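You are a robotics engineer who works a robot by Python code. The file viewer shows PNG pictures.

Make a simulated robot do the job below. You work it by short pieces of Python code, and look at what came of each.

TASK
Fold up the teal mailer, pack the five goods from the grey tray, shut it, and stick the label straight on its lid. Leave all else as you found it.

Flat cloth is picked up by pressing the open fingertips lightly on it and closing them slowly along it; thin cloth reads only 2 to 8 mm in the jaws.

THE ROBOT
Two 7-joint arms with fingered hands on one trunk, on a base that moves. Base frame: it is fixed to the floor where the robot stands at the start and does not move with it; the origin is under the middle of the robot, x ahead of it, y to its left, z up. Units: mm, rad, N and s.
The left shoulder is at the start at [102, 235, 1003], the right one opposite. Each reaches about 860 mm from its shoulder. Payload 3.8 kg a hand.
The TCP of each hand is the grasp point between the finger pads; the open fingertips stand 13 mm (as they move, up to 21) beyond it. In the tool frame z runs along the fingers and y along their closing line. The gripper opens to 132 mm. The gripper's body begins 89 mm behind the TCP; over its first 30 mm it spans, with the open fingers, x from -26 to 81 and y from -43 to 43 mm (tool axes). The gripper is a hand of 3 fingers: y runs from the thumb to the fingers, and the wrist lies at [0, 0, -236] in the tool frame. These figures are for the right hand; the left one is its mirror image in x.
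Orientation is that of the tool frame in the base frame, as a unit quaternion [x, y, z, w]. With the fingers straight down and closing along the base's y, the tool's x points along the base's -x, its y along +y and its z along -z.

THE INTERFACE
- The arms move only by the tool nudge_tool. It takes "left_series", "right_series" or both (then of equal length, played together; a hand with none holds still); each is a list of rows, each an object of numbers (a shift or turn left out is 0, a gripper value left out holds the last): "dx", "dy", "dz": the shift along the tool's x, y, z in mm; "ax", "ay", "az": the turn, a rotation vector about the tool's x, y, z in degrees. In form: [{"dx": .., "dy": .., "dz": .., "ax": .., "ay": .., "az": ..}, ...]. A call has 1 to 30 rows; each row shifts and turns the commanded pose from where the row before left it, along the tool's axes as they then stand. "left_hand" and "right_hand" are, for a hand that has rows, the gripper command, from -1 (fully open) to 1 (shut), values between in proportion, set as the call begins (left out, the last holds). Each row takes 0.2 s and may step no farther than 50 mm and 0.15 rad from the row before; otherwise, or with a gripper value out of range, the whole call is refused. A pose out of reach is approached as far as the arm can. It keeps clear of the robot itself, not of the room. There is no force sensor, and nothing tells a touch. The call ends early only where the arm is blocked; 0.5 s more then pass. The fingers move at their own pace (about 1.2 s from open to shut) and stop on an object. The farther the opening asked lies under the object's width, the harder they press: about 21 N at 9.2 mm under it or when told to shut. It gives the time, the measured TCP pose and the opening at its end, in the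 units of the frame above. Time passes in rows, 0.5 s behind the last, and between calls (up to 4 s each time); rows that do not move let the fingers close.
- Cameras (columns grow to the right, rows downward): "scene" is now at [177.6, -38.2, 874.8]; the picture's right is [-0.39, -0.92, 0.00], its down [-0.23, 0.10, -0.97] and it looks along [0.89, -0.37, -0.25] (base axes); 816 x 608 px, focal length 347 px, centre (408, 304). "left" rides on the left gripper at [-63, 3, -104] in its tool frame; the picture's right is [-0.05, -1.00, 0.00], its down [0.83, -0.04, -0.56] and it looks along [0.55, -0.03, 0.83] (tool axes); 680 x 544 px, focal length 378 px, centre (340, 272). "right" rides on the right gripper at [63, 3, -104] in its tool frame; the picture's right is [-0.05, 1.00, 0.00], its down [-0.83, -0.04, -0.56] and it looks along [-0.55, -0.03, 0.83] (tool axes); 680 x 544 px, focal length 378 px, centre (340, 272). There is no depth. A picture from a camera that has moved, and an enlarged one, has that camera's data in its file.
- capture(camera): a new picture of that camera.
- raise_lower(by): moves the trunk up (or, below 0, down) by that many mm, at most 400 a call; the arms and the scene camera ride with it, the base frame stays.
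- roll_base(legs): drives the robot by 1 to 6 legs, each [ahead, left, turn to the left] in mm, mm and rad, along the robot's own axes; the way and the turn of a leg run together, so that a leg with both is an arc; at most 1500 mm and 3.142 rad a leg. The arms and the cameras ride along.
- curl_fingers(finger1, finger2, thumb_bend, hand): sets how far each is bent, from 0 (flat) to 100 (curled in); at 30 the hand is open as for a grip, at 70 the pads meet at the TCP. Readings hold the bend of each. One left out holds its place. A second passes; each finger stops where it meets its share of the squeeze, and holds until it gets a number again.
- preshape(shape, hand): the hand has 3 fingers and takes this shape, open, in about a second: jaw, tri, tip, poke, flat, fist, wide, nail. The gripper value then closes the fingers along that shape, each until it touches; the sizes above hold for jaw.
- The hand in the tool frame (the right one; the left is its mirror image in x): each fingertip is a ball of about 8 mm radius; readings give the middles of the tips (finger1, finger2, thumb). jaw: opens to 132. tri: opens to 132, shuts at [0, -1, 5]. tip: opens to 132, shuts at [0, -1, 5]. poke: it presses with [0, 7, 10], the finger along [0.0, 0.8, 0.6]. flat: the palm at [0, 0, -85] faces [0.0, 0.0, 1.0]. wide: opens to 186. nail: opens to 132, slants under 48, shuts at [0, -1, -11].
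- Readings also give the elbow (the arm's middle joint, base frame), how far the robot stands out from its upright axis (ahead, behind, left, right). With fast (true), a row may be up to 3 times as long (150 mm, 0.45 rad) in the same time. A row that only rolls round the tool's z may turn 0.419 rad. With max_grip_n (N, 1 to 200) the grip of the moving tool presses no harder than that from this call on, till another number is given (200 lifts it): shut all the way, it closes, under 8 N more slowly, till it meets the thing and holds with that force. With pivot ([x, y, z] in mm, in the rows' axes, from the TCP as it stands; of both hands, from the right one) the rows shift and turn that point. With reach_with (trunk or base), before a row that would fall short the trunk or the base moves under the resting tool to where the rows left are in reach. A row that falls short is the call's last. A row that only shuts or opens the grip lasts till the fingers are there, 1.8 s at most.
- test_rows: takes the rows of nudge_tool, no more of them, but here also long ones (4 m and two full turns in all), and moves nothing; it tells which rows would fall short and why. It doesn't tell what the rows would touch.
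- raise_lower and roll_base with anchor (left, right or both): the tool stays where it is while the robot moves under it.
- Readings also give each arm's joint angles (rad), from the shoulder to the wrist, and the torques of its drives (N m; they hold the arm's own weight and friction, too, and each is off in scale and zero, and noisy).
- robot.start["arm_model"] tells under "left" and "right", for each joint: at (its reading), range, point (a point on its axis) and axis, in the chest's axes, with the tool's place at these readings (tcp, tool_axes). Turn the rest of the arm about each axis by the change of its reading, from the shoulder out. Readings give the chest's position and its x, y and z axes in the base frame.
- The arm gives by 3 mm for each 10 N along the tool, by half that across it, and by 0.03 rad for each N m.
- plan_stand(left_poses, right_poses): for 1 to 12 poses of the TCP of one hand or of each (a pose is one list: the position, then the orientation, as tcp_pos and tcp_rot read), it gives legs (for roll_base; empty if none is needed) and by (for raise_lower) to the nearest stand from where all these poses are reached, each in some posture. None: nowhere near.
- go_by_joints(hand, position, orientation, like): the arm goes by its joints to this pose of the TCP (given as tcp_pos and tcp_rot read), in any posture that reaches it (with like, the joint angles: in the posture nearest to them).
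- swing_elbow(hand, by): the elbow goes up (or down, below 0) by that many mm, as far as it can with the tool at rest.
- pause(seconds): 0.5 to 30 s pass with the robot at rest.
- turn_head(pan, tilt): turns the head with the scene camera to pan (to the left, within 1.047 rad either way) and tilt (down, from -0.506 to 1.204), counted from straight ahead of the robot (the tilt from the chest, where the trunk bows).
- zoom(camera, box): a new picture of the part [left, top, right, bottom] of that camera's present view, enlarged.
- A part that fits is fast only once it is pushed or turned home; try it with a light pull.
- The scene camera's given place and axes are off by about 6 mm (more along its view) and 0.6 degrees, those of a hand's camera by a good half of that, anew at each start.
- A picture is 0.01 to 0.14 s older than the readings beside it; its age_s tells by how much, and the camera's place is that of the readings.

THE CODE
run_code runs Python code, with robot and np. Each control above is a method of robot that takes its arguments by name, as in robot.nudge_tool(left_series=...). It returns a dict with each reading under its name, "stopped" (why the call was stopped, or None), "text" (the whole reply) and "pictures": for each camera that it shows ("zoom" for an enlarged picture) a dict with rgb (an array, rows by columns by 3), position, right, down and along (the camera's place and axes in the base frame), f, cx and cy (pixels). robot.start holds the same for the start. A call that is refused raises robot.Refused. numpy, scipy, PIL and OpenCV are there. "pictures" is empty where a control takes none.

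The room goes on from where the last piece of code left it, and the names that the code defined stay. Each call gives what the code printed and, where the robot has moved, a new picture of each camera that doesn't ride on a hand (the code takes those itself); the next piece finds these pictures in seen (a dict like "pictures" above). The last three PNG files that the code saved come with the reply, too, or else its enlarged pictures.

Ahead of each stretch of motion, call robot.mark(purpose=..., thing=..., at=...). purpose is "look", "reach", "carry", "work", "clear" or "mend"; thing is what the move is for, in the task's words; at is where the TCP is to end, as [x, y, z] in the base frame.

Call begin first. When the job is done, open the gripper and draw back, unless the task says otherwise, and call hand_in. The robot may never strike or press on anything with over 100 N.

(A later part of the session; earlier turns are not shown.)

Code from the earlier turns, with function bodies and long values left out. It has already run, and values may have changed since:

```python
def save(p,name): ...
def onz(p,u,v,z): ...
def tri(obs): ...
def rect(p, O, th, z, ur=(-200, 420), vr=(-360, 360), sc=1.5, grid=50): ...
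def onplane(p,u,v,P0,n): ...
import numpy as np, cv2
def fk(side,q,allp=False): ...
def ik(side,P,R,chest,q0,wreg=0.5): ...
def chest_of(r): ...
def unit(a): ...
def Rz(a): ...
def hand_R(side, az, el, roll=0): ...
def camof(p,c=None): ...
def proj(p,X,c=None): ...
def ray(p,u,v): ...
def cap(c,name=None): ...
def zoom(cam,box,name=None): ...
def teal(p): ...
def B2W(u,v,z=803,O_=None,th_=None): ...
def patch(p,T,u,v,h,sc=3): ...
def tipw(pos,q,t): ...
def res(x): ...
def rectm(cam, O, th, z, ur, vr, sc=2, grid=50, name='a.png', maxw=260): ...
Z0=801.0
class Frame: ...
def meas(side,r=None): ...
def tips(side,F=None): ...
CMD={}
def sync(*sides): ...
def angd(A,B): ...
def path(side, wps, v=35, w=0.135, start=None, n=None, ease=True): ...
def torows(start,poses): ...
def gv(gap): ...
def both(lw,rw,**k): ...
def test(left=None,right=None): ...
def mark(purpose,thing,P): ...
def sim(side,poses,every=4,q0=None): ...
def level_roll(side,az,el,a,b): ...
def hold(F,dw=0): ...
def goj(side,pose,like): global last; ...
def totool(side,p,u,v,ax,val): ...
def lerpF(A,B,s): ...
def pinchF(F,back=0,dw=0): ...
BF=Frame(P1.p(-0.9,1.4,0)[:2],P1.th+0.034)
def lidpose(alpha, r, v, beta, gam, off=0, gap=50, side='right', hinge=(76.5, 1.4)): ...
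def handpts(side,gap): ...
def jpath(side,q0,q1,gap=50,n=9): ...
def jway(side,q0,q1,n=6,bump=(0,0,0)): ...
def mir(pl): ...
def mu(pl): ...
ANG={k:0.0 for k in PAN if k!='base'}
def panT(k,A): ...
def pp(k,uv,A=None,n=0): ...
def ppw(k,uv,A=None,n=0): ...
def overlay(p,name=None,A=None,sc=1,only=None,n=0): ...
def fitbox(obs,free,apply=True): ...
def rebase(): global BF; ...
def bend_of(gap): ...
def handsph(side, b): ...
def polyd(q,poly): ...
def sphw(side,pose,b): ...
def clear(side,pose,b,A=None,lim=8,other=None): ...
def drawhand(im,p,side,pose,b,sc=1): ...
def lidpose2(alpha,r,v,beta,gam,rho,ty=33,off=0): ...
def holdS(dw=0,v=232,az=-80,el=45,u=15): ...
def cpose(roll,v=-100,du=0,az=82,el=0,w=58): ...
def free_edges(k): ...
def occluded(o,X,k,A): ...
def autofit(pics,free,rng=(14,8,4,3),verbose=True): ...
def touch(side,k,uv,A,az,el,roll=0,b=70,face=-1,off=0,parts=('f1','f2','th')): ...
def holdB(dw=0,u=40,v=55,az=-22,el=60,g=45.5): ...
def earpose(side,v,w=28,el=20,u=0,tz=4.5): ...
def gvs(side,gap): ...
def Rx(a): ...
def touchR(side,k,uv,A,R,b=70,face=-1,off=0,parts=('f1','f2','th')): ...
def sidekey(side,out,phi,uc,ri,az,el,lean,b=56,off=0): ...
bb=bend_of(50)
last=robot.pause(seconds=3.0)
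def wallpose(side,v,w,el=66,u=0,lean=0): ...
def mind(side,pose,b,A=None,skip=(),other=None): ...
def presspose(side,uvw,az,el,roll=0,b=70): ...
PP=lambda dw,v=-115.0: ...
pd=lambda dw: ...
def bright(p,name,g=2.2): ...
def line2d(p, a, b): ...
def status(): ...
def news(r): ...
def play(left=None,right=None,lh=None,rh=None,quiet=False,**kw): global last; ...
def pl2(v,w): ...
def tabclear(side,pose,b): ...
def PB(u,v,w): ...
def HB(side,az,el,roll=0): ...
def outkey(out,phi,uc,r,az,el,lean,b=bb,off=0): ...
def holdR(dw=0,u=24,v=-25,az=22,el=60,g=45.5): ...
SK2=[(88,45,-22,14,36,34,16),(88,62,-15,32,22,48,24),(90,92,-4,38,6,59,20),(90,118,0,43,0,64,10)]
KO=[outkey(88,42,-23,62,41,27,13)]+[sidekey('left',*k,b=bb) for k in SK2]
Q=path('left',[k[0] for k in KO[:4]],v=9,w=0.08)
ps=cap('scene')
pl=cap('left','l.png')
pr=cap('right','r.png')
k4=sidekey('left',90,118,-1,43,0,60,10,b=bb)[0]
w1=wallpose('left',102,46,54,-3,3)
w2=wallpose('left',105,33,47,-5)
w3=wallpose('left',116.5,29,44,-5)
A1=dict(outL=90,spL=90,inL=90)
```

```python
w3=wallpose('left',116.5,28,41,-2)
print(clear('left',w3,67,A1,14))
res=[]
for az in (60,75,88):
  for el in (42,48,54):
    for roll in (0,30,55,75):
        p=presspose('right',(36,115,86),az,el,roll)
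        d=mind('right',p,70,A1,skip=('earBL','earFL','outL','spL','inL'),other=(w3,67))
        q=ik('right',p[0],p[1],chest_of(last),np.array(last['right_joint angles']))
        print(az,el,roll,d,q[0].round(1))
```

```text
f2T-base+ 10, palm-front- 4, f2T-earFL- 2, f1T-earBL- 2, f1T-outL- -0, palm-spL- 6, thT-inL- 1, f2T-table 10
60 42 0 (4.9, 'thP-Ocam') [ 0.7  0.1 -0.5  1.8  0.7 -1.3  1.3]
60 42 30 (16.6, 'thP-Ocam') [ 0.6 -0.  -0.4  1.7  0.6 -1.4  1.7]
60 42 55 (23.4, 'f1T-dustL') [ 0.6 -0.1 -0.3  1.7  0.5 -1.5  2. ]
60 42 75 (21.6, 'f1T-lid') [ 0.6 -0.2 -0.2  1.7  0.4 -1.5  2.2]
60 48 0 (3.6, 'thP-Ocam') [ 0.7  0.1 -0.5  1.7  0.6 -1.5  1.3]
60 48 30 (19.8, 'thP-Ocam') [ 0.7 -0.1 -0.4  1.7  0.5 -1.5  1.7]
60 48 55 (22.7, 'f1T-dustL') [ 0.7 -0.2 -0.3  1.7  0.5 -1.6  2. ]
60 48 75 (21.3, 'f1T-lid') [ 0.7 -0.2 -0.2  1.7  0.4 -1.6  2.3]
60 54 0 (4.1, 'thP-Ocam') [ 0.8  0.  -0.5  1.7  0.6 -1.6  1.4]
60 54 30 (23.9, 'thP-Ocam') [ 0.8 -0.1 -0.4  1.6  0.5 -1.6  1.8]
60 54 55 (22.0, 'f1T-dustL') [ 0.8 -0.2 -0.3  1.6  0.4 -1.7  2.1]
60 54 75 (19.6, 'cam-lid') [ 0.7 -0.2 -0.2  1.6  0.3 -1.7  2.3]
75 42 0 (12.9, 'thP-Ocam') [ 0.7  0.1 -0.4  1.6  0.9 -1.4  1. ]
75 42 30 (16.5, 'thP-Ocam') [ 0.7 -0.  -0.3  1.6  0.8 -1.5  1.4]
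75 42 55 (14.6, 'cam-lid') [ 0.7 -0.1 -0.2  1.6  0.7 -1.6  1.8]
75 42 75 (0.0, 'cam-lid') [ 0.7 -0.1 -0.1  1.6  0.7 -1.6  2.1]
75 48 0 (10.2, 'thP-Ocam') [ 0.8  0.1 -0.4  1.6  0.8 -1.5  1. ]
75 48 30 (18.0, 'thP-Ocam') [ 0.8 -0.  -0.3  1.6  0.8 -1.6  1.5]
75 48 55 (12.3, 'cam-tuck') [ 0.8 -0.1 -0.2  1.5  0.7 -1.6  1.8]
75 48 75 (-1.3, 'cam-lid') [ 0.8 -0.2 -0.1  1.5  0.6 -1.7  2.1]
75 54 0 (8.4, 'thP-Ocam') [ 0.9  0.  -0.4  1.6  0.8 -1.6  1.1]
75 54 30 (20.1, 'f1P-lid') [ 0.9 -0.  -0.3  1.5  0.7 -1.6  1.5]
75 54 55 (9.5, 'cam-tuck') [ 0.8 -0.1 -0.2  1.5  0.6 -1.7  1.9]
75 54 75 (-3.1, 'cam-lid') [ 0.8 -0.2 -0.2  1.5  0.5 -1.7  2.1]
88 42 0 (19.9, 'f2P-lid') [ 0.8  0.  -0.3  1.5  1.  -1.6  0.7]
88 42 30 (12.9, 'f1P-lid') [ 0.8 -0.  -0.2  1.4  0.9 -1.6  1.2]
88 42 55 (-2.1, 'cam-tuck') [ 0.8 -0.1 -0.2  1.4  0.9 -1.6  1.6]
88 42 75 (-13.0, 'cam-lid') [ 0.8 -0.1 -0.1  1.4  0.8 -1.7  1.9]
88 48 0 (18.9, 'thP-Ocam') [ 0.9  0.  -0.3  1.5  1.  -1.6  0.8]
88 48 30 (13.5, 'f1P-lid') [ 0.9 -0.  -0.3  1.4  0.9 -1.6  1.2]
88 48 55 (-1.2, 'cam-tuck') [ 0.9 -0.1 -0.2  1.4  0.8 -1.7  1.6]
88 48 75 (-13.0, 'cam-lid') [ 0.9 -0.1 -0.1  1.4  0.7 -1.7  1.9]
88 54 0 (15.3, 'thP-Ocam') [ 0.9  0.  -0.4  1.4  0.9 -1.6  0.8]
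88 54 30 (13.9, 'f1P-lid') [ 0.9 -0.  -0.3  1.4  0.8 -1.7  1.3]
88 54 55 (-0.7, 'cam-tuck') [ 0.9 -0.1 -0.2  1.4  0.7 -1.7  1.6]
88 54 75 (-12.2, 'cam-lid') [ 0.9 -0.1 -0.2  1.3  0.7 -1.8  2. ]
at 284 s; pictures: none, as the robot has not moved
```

```python
w3=wallpose('left',116.5,29,43,-4)
def pr_(w,v=115,u=36): return presspose('right',(u,v,w),62,54,32)
P0,R0=CMD['right']
WR=[(P0+BF.R@[0,-2,24],R0),(P0+BF.R@[0,-16,55],R0),(PB(28,-15,110),HB('right',35,58,10)),pr_(125,25)]
PR=path('right',WR,v=20)
PL=[CMD['left']]*3+path('left',[k4,w1,w2],v=7,w=0.06)
n=max(len(PL),len(PR))
for i in range(n):
    a=PL[min(i,len(PL)-1)]; b_=PR[min(i,len(PR)-1)]
    print(BF.inv(a[0]).round(0),BF.inv(b_[0]).round(0),mind('right',b_,bend_of(max(0,75-5*i)),other=(a,bb)))
```

```text
[ -1. 111.  79.] [ 25. -13.  12.] (-7.1, 'thT-base')
[ -1. 111.  79.] [ 25. -16.  30.] (7.7, 'thP-inL')
[ -1. 111.  79.] [ 25. -26.  47.] (15.3, 'thP-inL')
[ -1. 110.  77.] [ 25. -29.  65.] (22.1, 'f1T-back')
[ -2. 109.  73.] [ 26. -25.  85.] (25.6, 'f1T-lid')
[ -2. 108.  69.] [ 27. -19. 103.] (29.2, 'f1T-lid')
[ -3. 106.  65.] [ 29. -10. 116.] (30.5, 'f1T-lid')
[ -4. 105.  60.] [ 32.   3. 127.] (29.5, 'f1T-lid')
[ -5. 103.  56.] [ 37.  22. 135.] (27.3, 'f1T-lid')
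[ -6. 102.  51.] [ 39.  32. 138.] (26.6, 'f1T-lid')
[ -7. 103.  45.] [ 39.  32. 138.] (28.0, 'f1T-lid')
[ -8. 104.  40.] [ 39.  32. 138.] (29.5, 'f1T-lid')
[ -8. 105.  37.] [ 39.  32. 138.] (30.9, 'f1T-lid')
at 284 s; pictures: none, as the robot has not moved
```

```python
mark('work','teal mailer: roll in the left side wall',w2[0])
play(left=PL,right=PR,rh=1)
ps=cap('scene'); pl=cap('left','l.png'); pr=cap('right','r.png')
ANG.update(outL=89,spL=70,inL=72)
autofit([ps,pr,pl],['outL','inL','back','front','du','dv','dth'],rng=(10,5,3))
overlay(ps,'b.png',sc=1.3)
```

```text
left tcp [ -6.5 104.4  36.3] meas-cmd [ 1.9 -0.6 -0.4] [-0.3 -0.1  0.2] gap 50.5 q [0.49, 0.39, -0.83, 2.17, -0.15, -1.75, 2.66] tq [7.7, 1.5, 2.3, 3.4, -0.5, -0.2, 0.1]
   tips [[4.9, 137.1, 41.5], [-11.9, 136.8, 23.6], [-3.7, 69.4, 33.6]]
right tcp [ 40.4  33.  139.9] meas-cmd [0.9 0.7 1.6] [0.1 0.  0.1] gap 0.0 q [0.78, 0.04, -0.2, 1.8, 0.66, -1.82, 1.69] tq [12.6, 0.2, 1.2, 4.6, 0.2, 0.6, -0.0]
   tips [[52.8, 36.9, 142.3], [33.7, 27.7, 129.9], [40.0, 34.6, 139.4]]
outL=90.8(2.4) inL=71.5(0.3) back=82.7(0.2) front=85.3(0.4) du=0.7(0.5) dv=1.0(0.4) dth=-0.0(0.1) n 98 med 0.46
at 288 s; pictures: scene, l.png, r.png, b.png
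```

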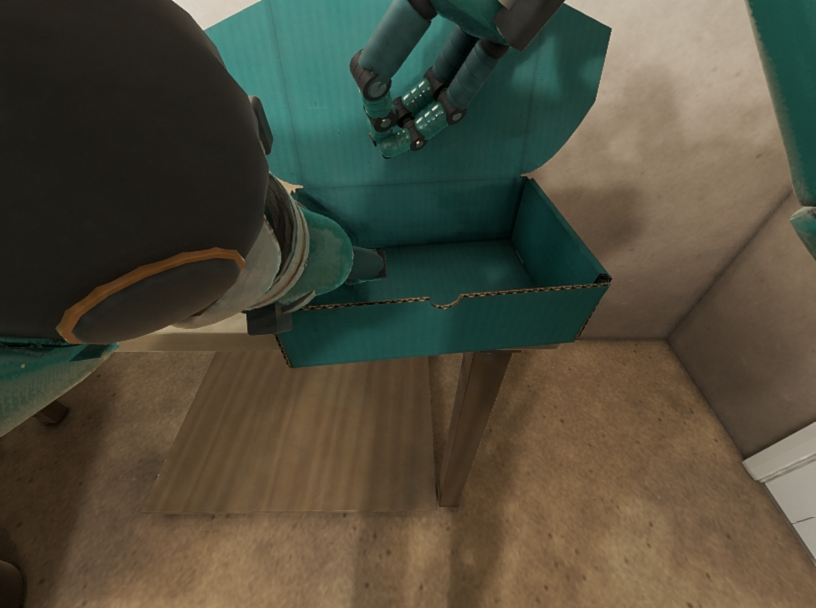

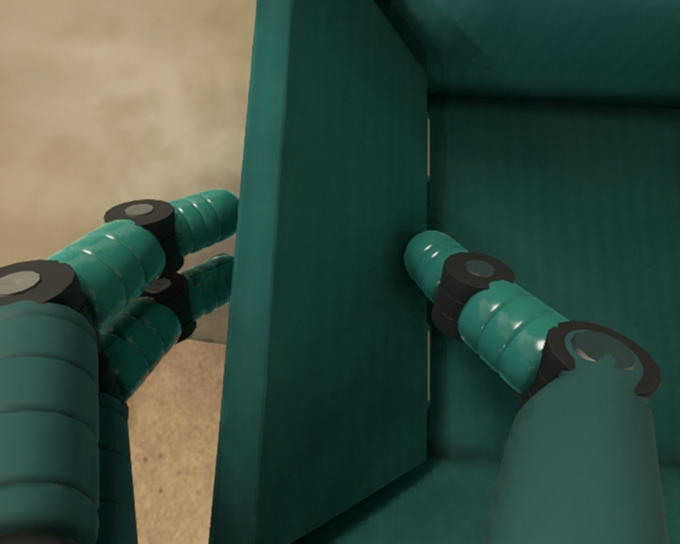

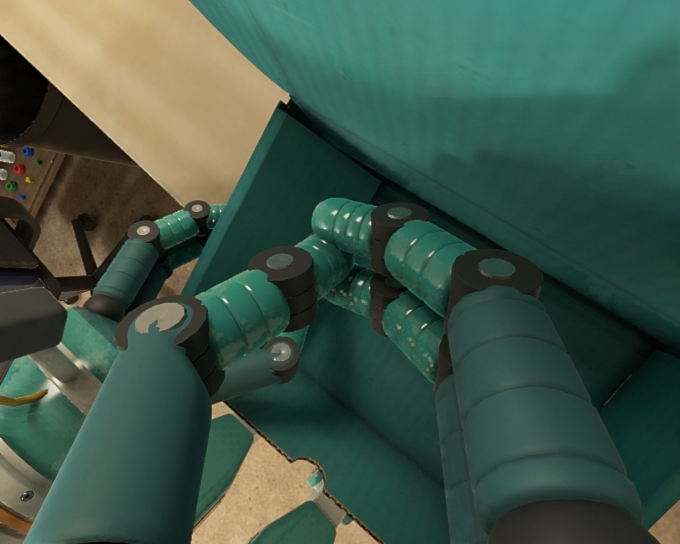

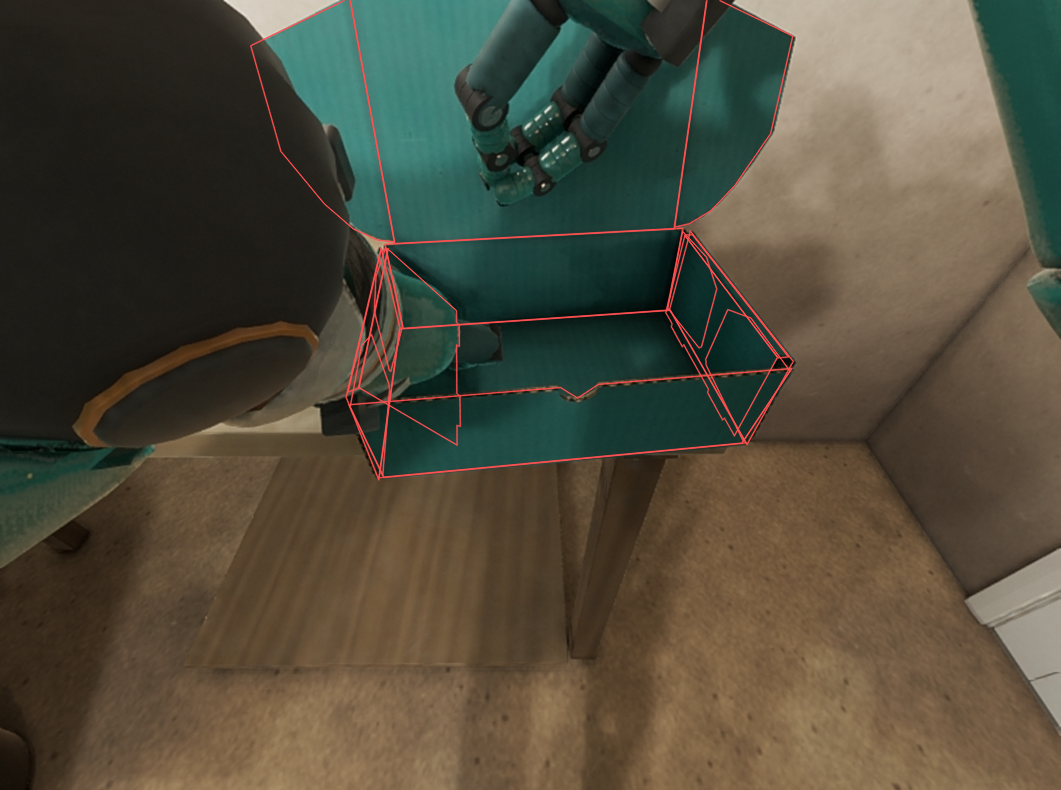

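```python
rebase(); w3=wallpose('left',116.5,29,43,-4)
mark('work','teal mailer: press the left inner wall out against the ears',w3[0])
play(left=path('left',[w3],v=4)+[w3]*6,lh=1,max_grip_n=200)
ps=cap('scene'); pl=cap('left','l.png'); pr=cap('right','r.png')
ANG.update(outL=90,spL=75,inL=104)
autofit([ps,pr,pl],['outL','back','front','du','dv','dth'],rng=(10,5,3))
overlay(pr,'b.png',sc=1.3)
```

```text
left tcp [ -8.1 116.4  33.8] meas-cmd [-0.5 -0.1  1.4] [ 0.1  0.2 -0.1] gap 21.0 q [0.36, 0.36, -0.78, 2.19, -0.29, -1.65, 2.56] tq [6.4, 1.2, 2.4, 4.6, -0.5, 0.3, -0.0]
   tips [[3.0, 127.6, 39.5], [-13.8, 126.5, 22.7], [-5.5, 94.0, 31.5]]
right tcp [ 39.2  31.1 139.6] meas-cmd [ 0.5 -0.3  1.3] [ 0.2 -0.1 -0.1] gap 0.0 q [0.78, 0.04, -0.2, 1.8, 0.66, -1.82, 1.69] tq [12.7, -0.4, 1.2, 4.7, 0.2, 0.6, -0.0]
   tips [[51.7, 34.9, 142.0], [32.5, 25.7, 129.6], [38.8, 32.7, 139.1]]
outL=82.1(2.7) back=83.0(0.3) front=84.5(0.5) du=-0.7(0.6) dv=-3.2(0.5) dth=0.8(0.1) n 114 med 0.67
at 291 s; pictures: scene, l.png, r.png, b.png
```

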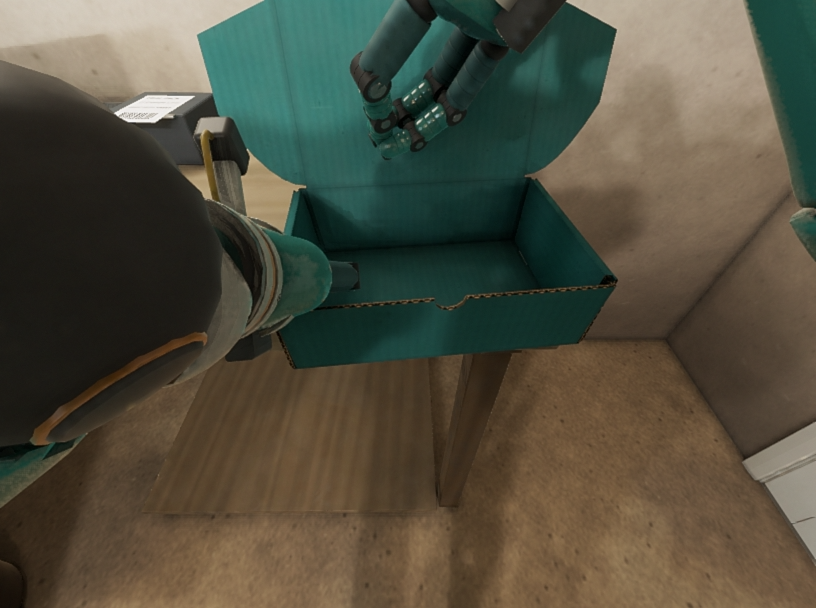

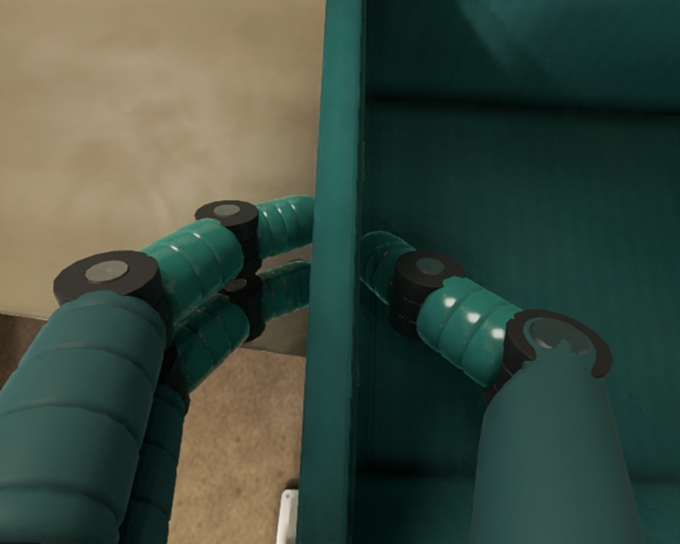

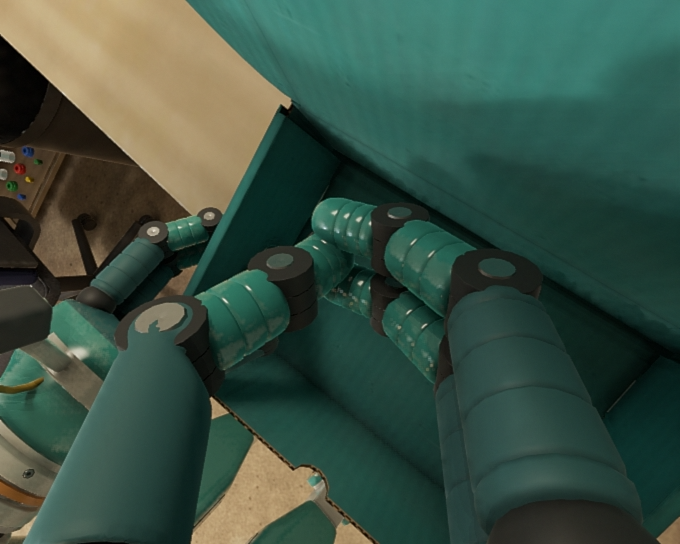

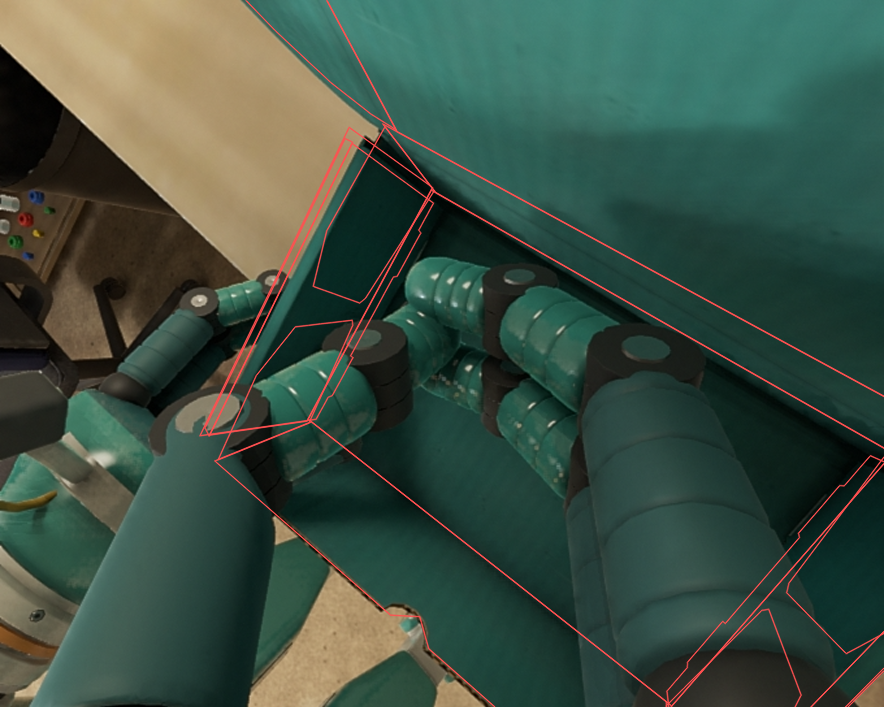

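```python
play(left=[w3]*8,right=path('right',[pr_(112,70),pr_(98,108)],v=16),lh=1,max_grip_n=200)
ps=cap('scene'); pl=cap('left','l.png'); pr=cap('right','r.png')
ANG.update(outL=90,spL=70,inL=109)
autofit([ps,pr,pl],['back','front','du','dv','dth'],rng=(8,5,3))
overlay(pr,'b.png',sc=1.3)
```

```text
left tcp [ -8.7 118.3  33. ] meas-cmd [-1.   1.8  0.6] [0.1 0.1 0. ] gap 13.9 q [0.36, 0.36, -0.78, 2.19, -0.29, -1.65, 2.56] tq [6.9, 0.9, 2.4, 4.4, -0.6, 0.4, 0.1]
   tips [[2.4, 124.7, 39.1], [-14.6, 125.4, 22.2], [-6.6, 100.3, 31.0]]
right tcp [ 39.5 115.2 110.6] meas-cmd [ 0.1 -0.2 -0.7] [ 0.2 -0.1 -0. ] gap 0.0 q [0.8, -0.09, -0.33, 1.66, 0.52, -1.67, 1.74] tq [11.9, -2.7, 0.6, 4.8, 0.2, 0.7, -0.0]
   tips [[52.0, 119.0, 113.0], [32.8, 109.8, 100.6], [39.1, 116.7, 110.1]]
back=81.9(0.3) front=86.3(0.4) du=-3.4(0.4) dv=-3.9(0.3) dth=0.1(0.1) n 81 med 0.52
at 293 s; pictures: scene, l.png, r.png, b.png
```

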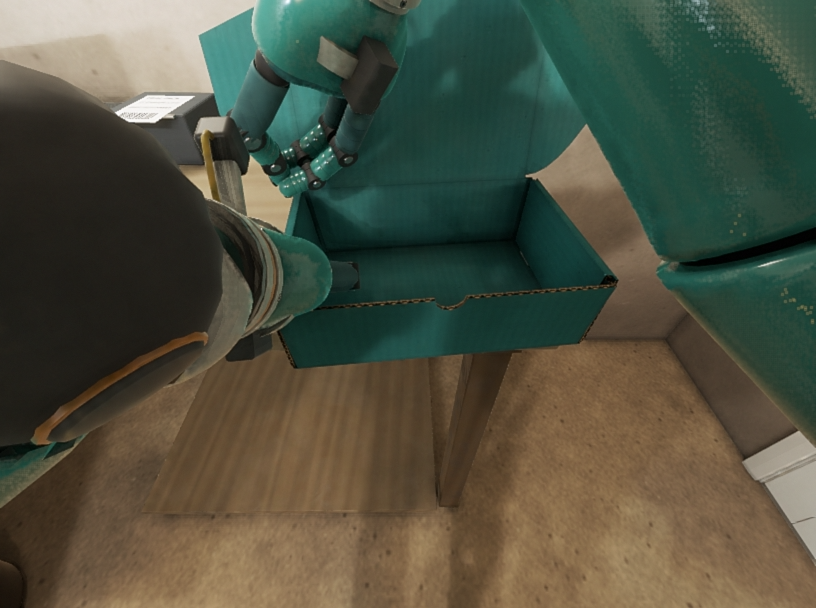

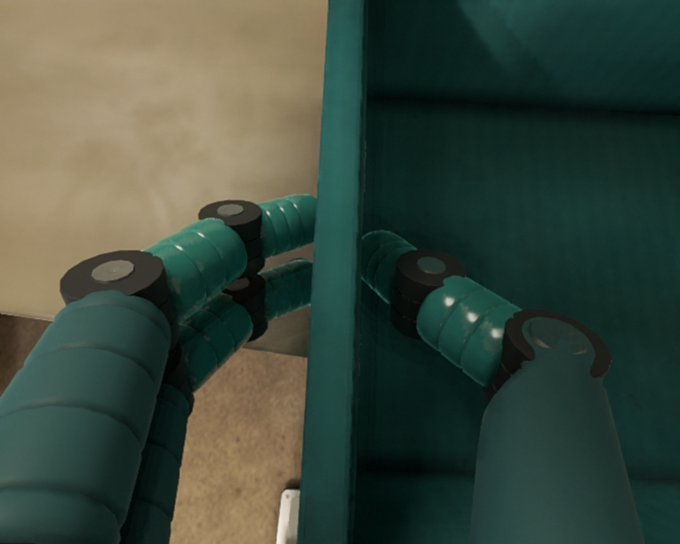

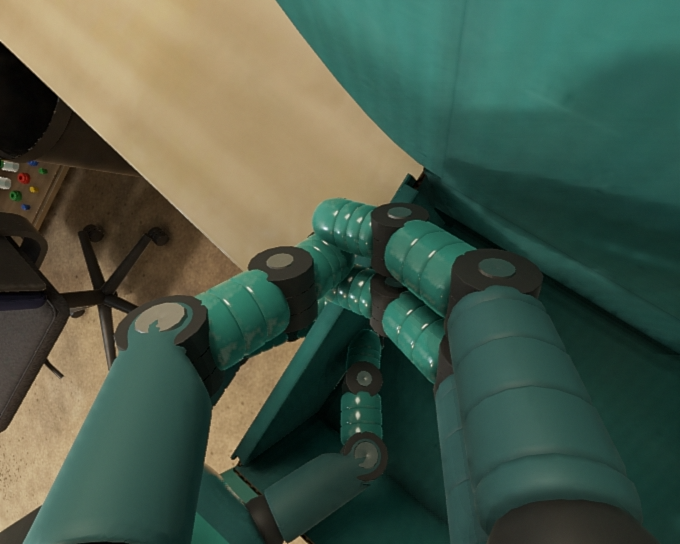

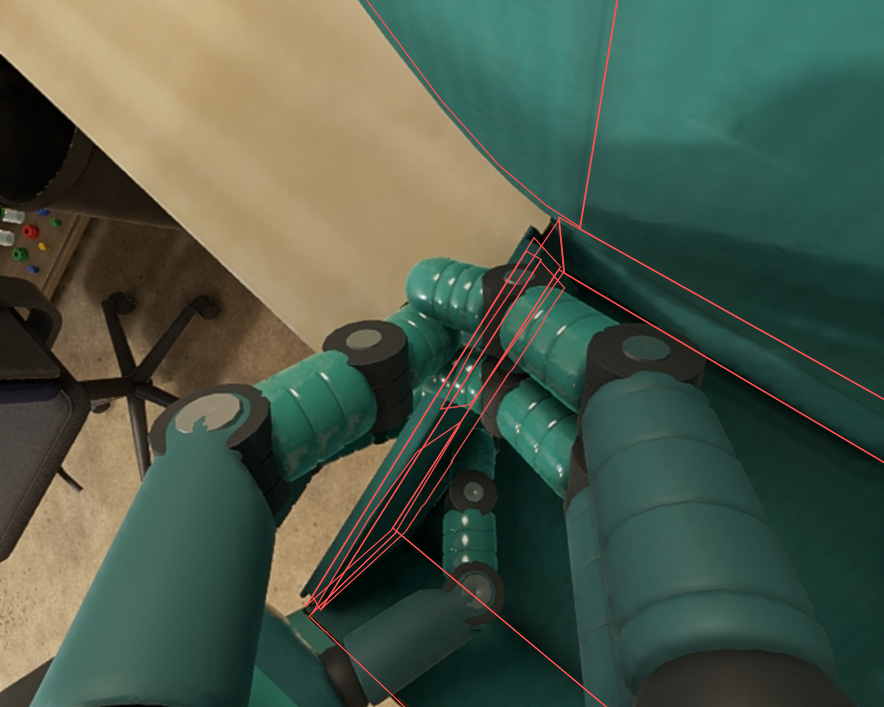

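```python
last=robot.pause(seconds=0.5); status()
z1=zoom('right',[220,340,420,500]); bright(z1,'a.png')
z2=zoom('scene',[260,160,380,310]); bright(z2,'b.png')
pl=cap('left')
# wall top position from left camera: edges of the spine
for px in [(321,100),(365,100),(309,350),(358,350)]:
    print(px,BF.inv(onz(pl,px,Z0+77)).round(1))
```

```text
left tcp [ -8.7 118.3  33. ] meas-cmd [-1.   1.8  0.6] [0.1 0.1 0. ] gap 13.9 q [0.36, 0.36, -0.78, 2.19, -0.29, -1.65, 2.56] tq [7.1, 1.2, 1.7, 5.1, -0.6, 0.4, 0.1]
   tips [[2.4, 124.7, 39.1], [-14.6, 125.4, 22.2], [-6.6, 100.3, 31.0]]
right tcp [ 39.5 115.1 110.7] meas-cmd [ 0.1 -0.3 -0.6] [0.2 0.  0.1] gap 0.0 q [0.79, -0.09, -0.33, 1.66, 0.52, -1.67, 1.74] tq [12.0, -1.8, 0.9, 4.9, 0.2, 0.6, -0.0]
   tips [[52.0, 118.9, 113.1], [32.8, 109.7, 100.7], [39.1, 116.6, 110.2]]
Traceback (most recent call last):
  File "code132", line 7, in <module>
    print(px,BF.inv(onz(pl,px,Z0+77)).round(1))
                    ~~~^^^^^^^^^^^^^
TypeError: onz() missing 1 required positional argument: 'z'
at 294 s; pictures: scene, a.png, b.png
```

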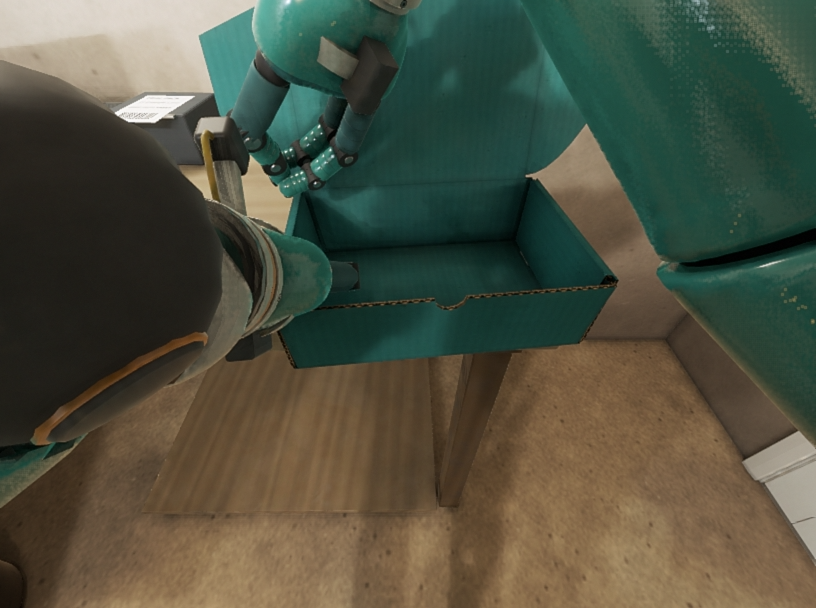

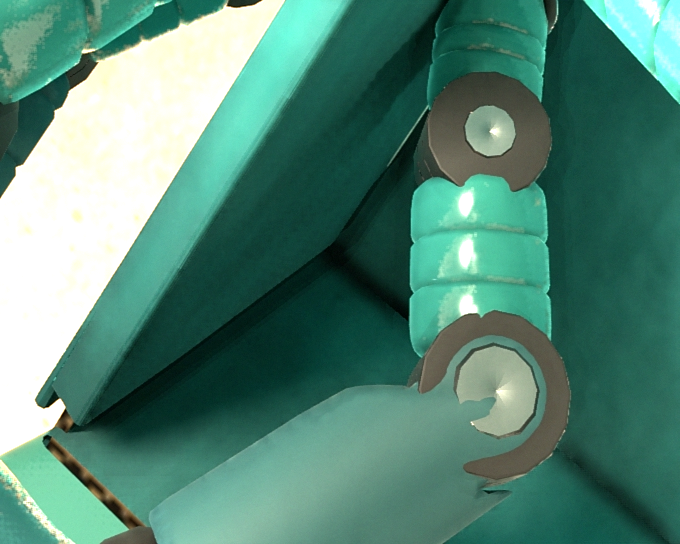

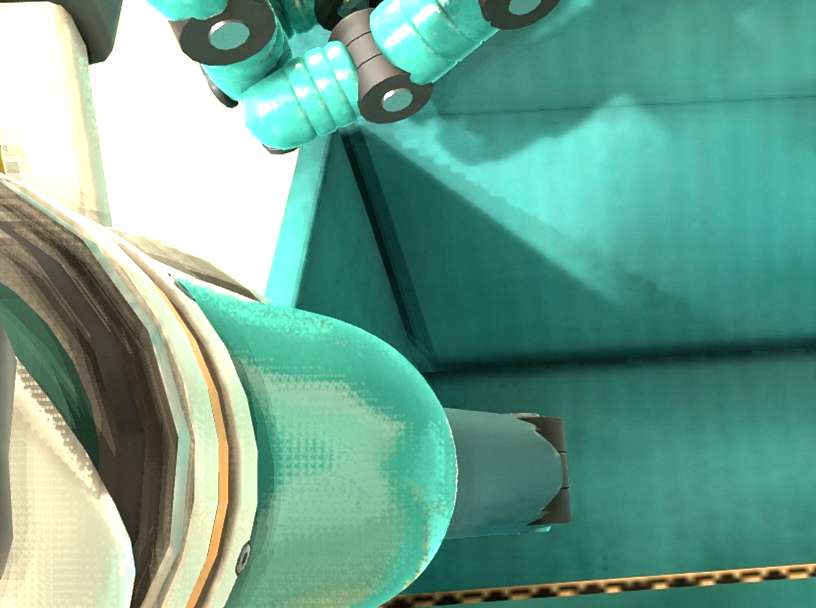

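```python
for px in [(321,100),(365,100),(309,350),(358,350)]:
    print(px,BF.inv(onz(pl,*px,Z0+77)).round(1))
mark('work','teal mailer: press the left wall top down',pr_(82,110.3)[0])
play(left=[CMD['left']],lh=1,max_grip_n=7,quiet=True)
play(right=path('right',[pr_(84,110.3)],v=7)+path('right',[pr_(66,110.3)],v=4,start=pr_(84,110.3))+[pr_(66,110.3)],max_grip_n=200)
z1=zoom('right',[220,340,420,500]); bright(z1,'a.png')
pl=cap('left','l.png'); pr=cap('right','r.png')
```

```text
(321, 100) [ 10.6 118.9  77. ]
(365, 100) [ 11.2 110.1  77. ]
(309, 350) [-38.3 118.8  77. ]
(358, 350) [-38.  110.4  77. ]
left tcp [ -9.6 117.5  33.2] meas-cmd [-1.9  1.   0.8] [0.1 0.1 0. ] gap 12.7 q [0.36, 0.36, -0.78, 2.19, -0.29, -1.65, 2.56] tq [6.4, -0.2, 1.1, 4.1, 0.2, 0.2, 0.1]
   tips [[1.5, 125.4, 38.8], [-15.0, 125.9, 20.7], [-6.9, 98.0, 31.2]]
right tcp [ 42.8 117.8  90.3] meas-cmd [ 3.4  0.1 11. ] [ 0.5 -0.7  0. ] gap 0.0 q [0.76, -0.09, -0.35, 1.62, 0.51, -1.61, 1.7] tq [1.9, -1.6, -4.4, -2.1, 0.7, -3.2, 0.0]
   tips [[55.3, 121.6, 92.9], [32.2, 115.6, 84.8], [42.4, 119.4, 89.8]]
at 297 s; pictures: scene, a.png, l.png, r.png
```

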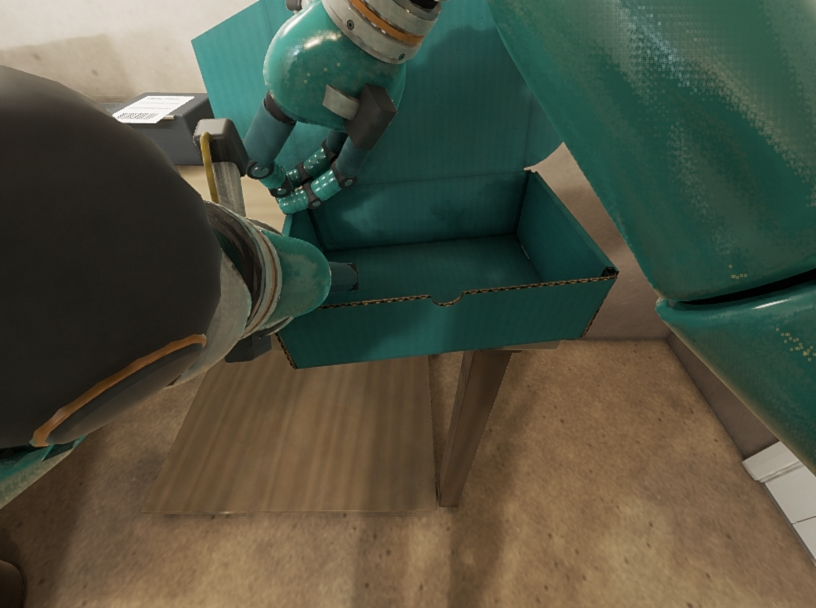

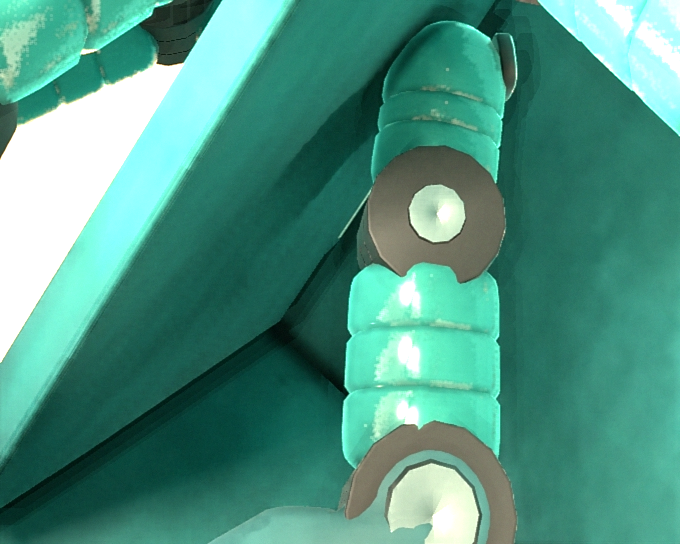

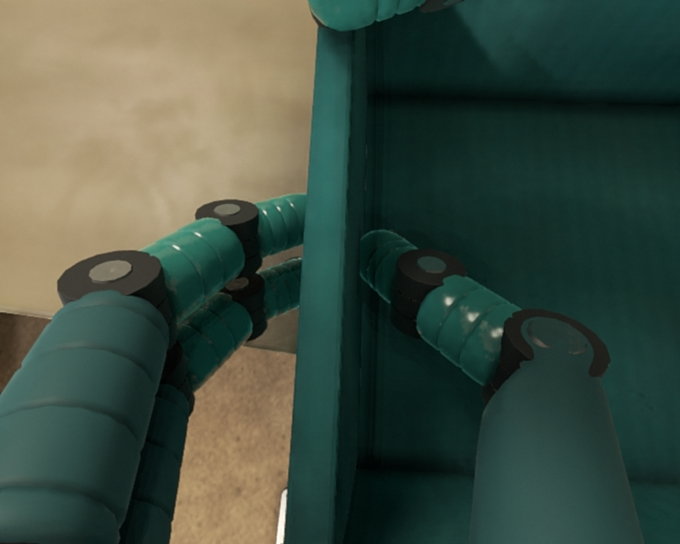

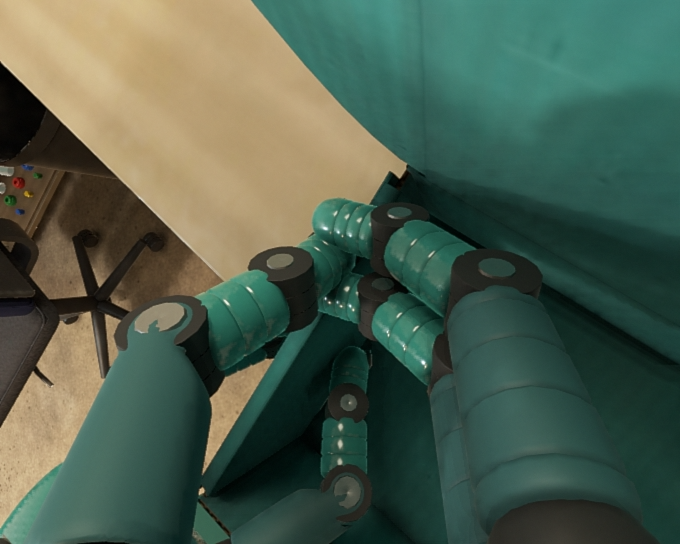

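```python
play(right=path('right',[pr_(66,105.5)],v=2)+path('right',[pr_(58,104.5)],v=3,start=pr_(66,105.5))+[pr_(58,104.5)])
z1=zoom('right',[220,340,420,500]); bright(z1,'a.png')
pl=cap('left','l.png'); pr=cap('right','r.png')
```

```text
left tcp [-10.  117.7  32.4] meas-cmd [-2.4  1.2 -0. ] [ 0.1  0.2 -0.1] gap 12.0 q [0.36, 0.36, -0.78, 2.19, -0.29, -1.65, 2.56] tq [8.0, 0.7, 2.6, 4.5, -0.7, 0.6, 0.0]
   tips [[1.1, 125.5, 38.0], [-15.4, 126.1, 19.9], [-7.4, 98.2, 30.4]]
right tcp [ 44.6 113.3  88.8] meas-cmd [ 5.2  1.4 17.5] [ 1.  -0.9 -0.1] gap 0.0 q [0.75, -0.08, -0.34, 1.62, 0.52, -1.6, 1.69] tq [-1.2, 0.1, -5.2, -4.6, 0.4, -4.3, -0.2]
   tips [[57.1, 117.1, 91.4], [31.1, 113.2, 86.7], [44.1, 114.3, 87.6]]
at 299 s; pictures: scene, a.png, l.png, r.png
```

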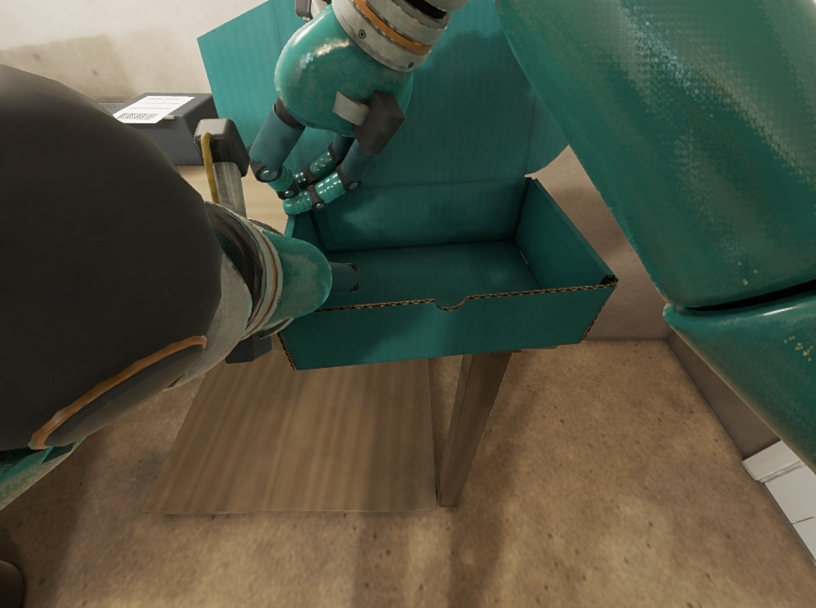

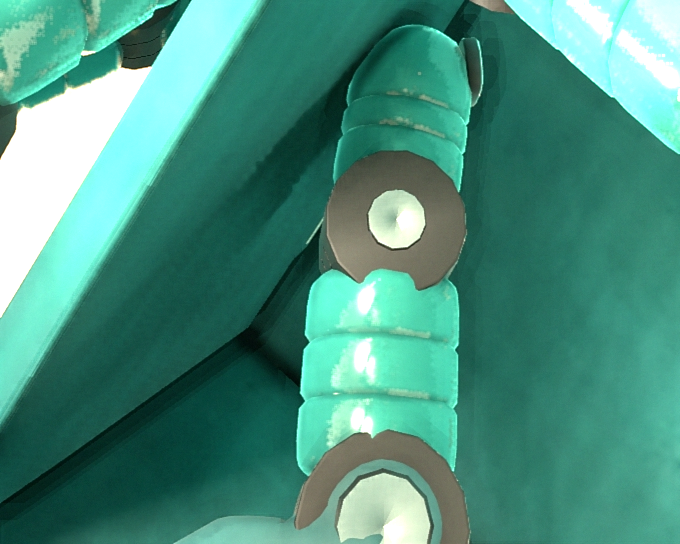

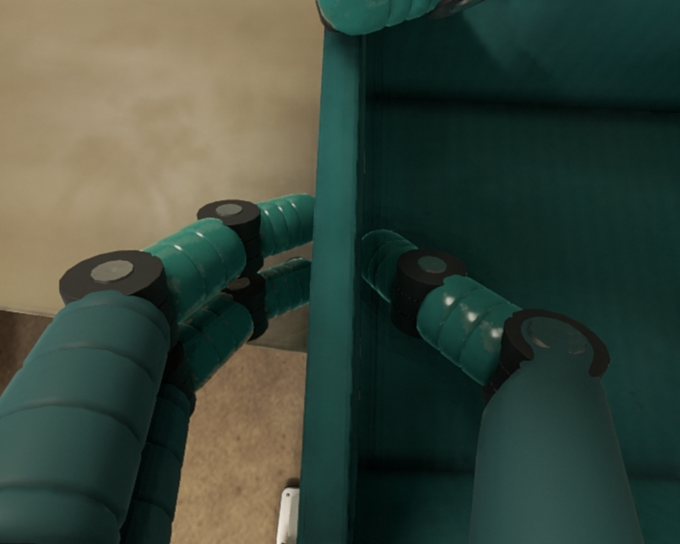

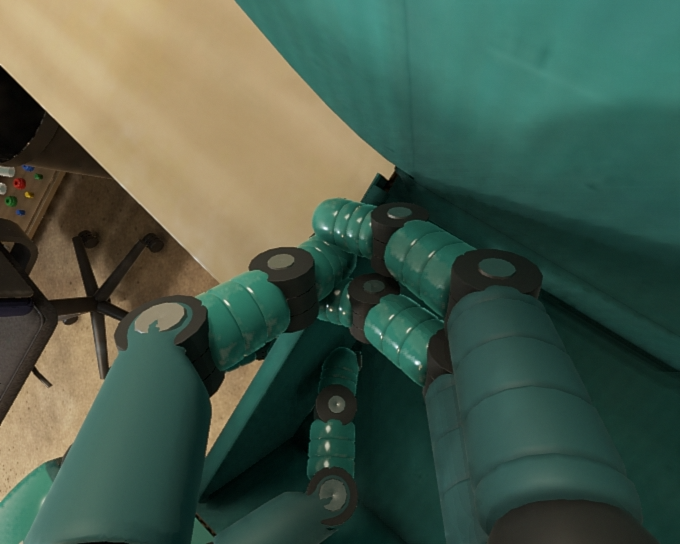

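```python
hv=(PB(20,-20,150),HB('right',55,52,20))
mark('clear','teal mailer: left side wall',hv[0])
play(right=path('right',[pr_(95,104),pr_(115,80),hv],v=20))
pr=cap('right','r.png'); pl=cap('left')
ANG.update(outL=90,spL=90,inL=90,earFL=90,earBL=90,du=-1,dv=-4,dth=0.3)
ps=cap('scene')
autofit([ps,pr],['back','front','du','dv','dth'],rng=(8,5,3))
for u in (56,25,-25,-56):
    print(u,proj(pr,BF.p(np.array([u,108.,2.8]))).round(0))
```

```text
left tcp [ -9.7 116.9  33.3] meas-cmd [-2.   0.4  0.9] [0.1 0.1 0. ] gap 12.5 q [0.36, 0.36, -0.78, 2.19, -0.29, -1.65, 2.56] tq [6.9, 0.5, 2.0, 4.4, -0.7, 0.3, 0.1]
   tips [[1.9, 124.4, 38.3], [-14.4, 123.8, 20.4], [-6.5, 97.4, 31.0]]
right tcp [ 19.  -20.9 150.1] meas-cmd [-1.  -0.9  0.1] [ 0.5 -0.2  0.2] gap 0.0 q [0.7, 0.23, -0.22, 1.99, 0.78, -1.78, 1.66] tq [12.2, 0.7, 2.3, 3.6, 0.2, 0.6, -0.0]
   tips [[30.8, -16.4, 153.9], [6.4, -22.0, 144.2], [18.5, -20.0, 148.8]]
back=82.5(0.2) front=85.3(0.4) du=-1.5(0.5) dv=-4.7(0.3) dth=-0.5(0.1) n 101 med 0.38
56 [282. 135.]
25 [259. 169.]
-25 [224. 222.]
-56 [202. 253.]
at 302 s; pictures: scene, r.png
```

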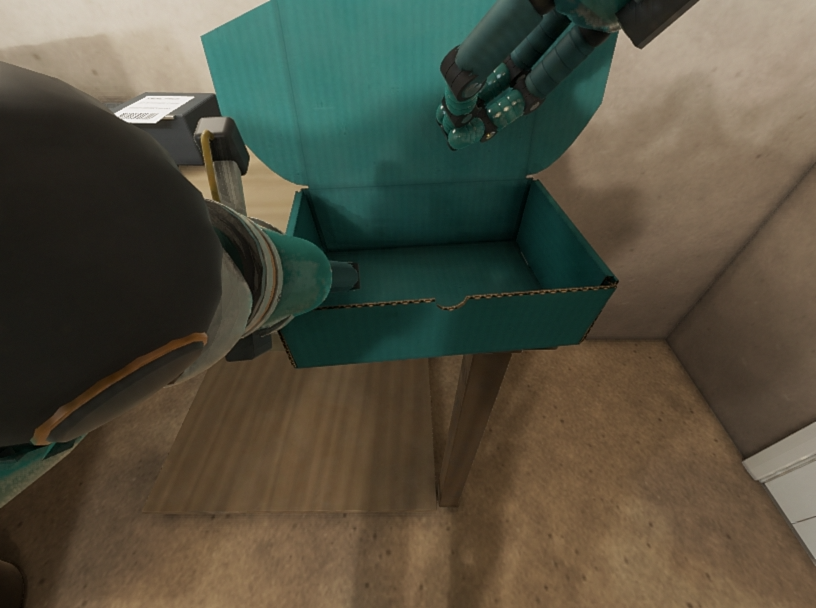

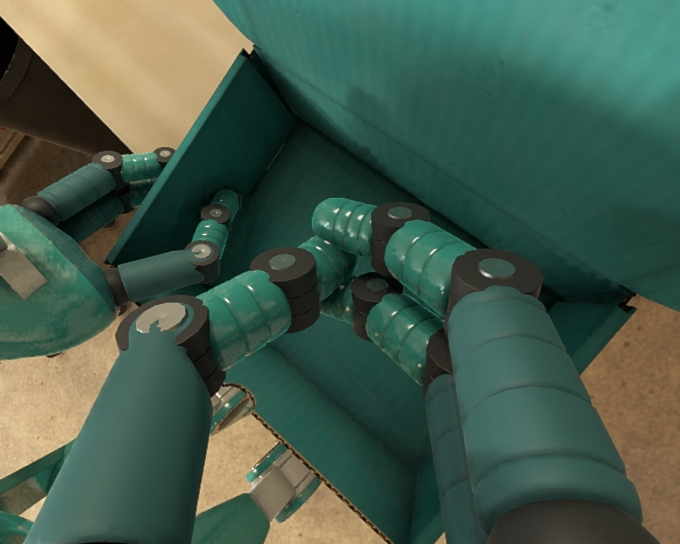

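```python
z1=zoom('right',[235,110,335,190]); bright(z1,'a.png')
mark('work','teal mailer: check that the left wall is locked',CMD['left'][0])
play(left=[CMD['left']]*4,lh=gvs('left',32),max_grip_n=200)
z1=zoom('right',[235,110,335,190]); bright(z1,'b.png')
z1=zoom('right',[90,40,340,290]); bright(z1,'c.png')
```

```text
left tcp [ -9.8 117.1  32.8] meas-cmd [-2.2  0.6  0.4] [ 0.1  0.2 -0.1] gap 28.6 q [0.36, 0.36, -0.78, 2.19, -0.29, -1.65, 2.56] tq [7.2, 0.8, 1.6, 4.7, -0.6, 0.4, 0.1]
   tips [[2.1, 136.2, 37.9], [-14.8, 136.3, 20.4], [-6.4, 91.0, 29.6]]
right tcp [ 19.1 -20.7 149.6] meas-cmd [-0.9 -0.7 -0.4] [ 0.4 -0.1  0.2] gap 0.0 q [0.7, 0.23, -0.22, 1.98, 0.78, -1.78, 1.66] tq [11.8, 1.2, 2.0, 3.7, 0.1, 0.6, 0.0]
   tips [[30.9, -16.1, 153.4], [6.5, -21.8, 143.7], [18.6, -19.7, 148.3]]
at 305 s; pictures: scene, a.png, b.png, c.png
```

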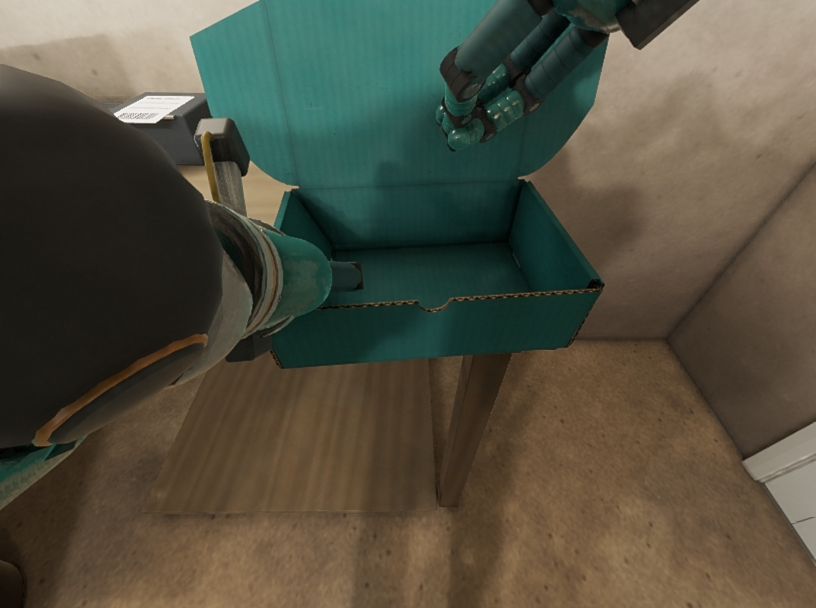

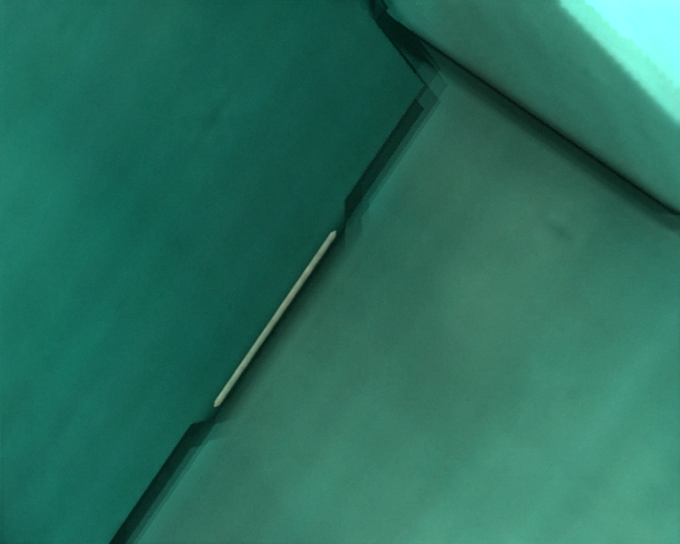

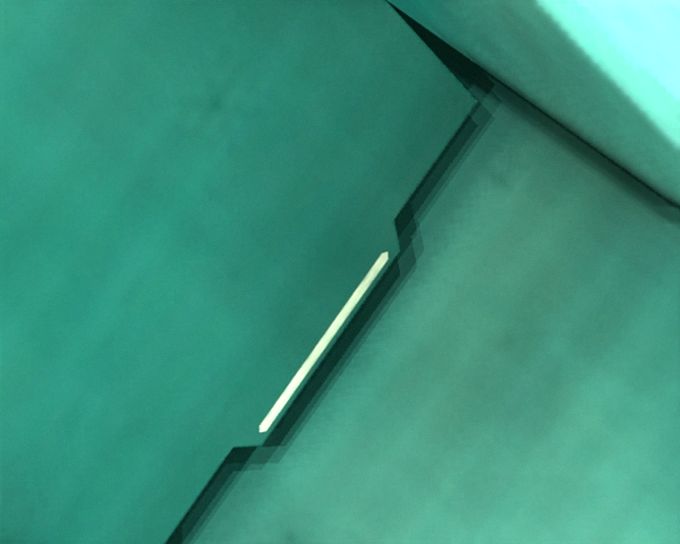

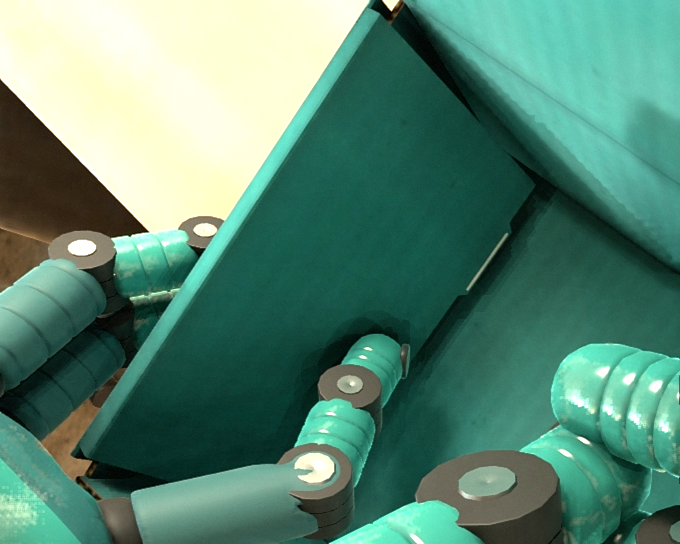

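```python
ps=cap('scene'); pr=cap('right')
ANG.update(outL=88,spL=70,inL=98,du=-2,dv=4,dth=-0.5)
autofit([ps,pr],['back','front','du','dv','dth'],rng=(10,5,3))
rebase()
w4=wallpose('left',117,20.5,39.5,2)
print(BF.inv(CMD['left'][0]),BF.inv(w4[0]),clear('left',w4,66,dict(outL=90,spL=90,inL=90),12))
print(clear('left',w4,bend_of(28),None,12))
```

```text
back=83.1(0.3) front=83.6(0.6) du=-0.9(0.8) dv=3.1(0.2) dth=-0.5(0.1) n 102 med 0.54
[ -7.7 113.3  32.4] [ -1.9 117.   23.7] f2T-base+ 6, palm-front- -6, palm-earFL+ -4, f1T-earBL- 5, palm-outL+ -5, palm-spL- -3, palm-inL+ -1, f2T-table 3
thT-base+ 10, palm-front- -6, palm-earFL+ -4, palm-outL+ -4, palm-spL- -5, palm-inL- -3, f2T-table 3
at 305 s; pictures: none, as the robot has not moved
```

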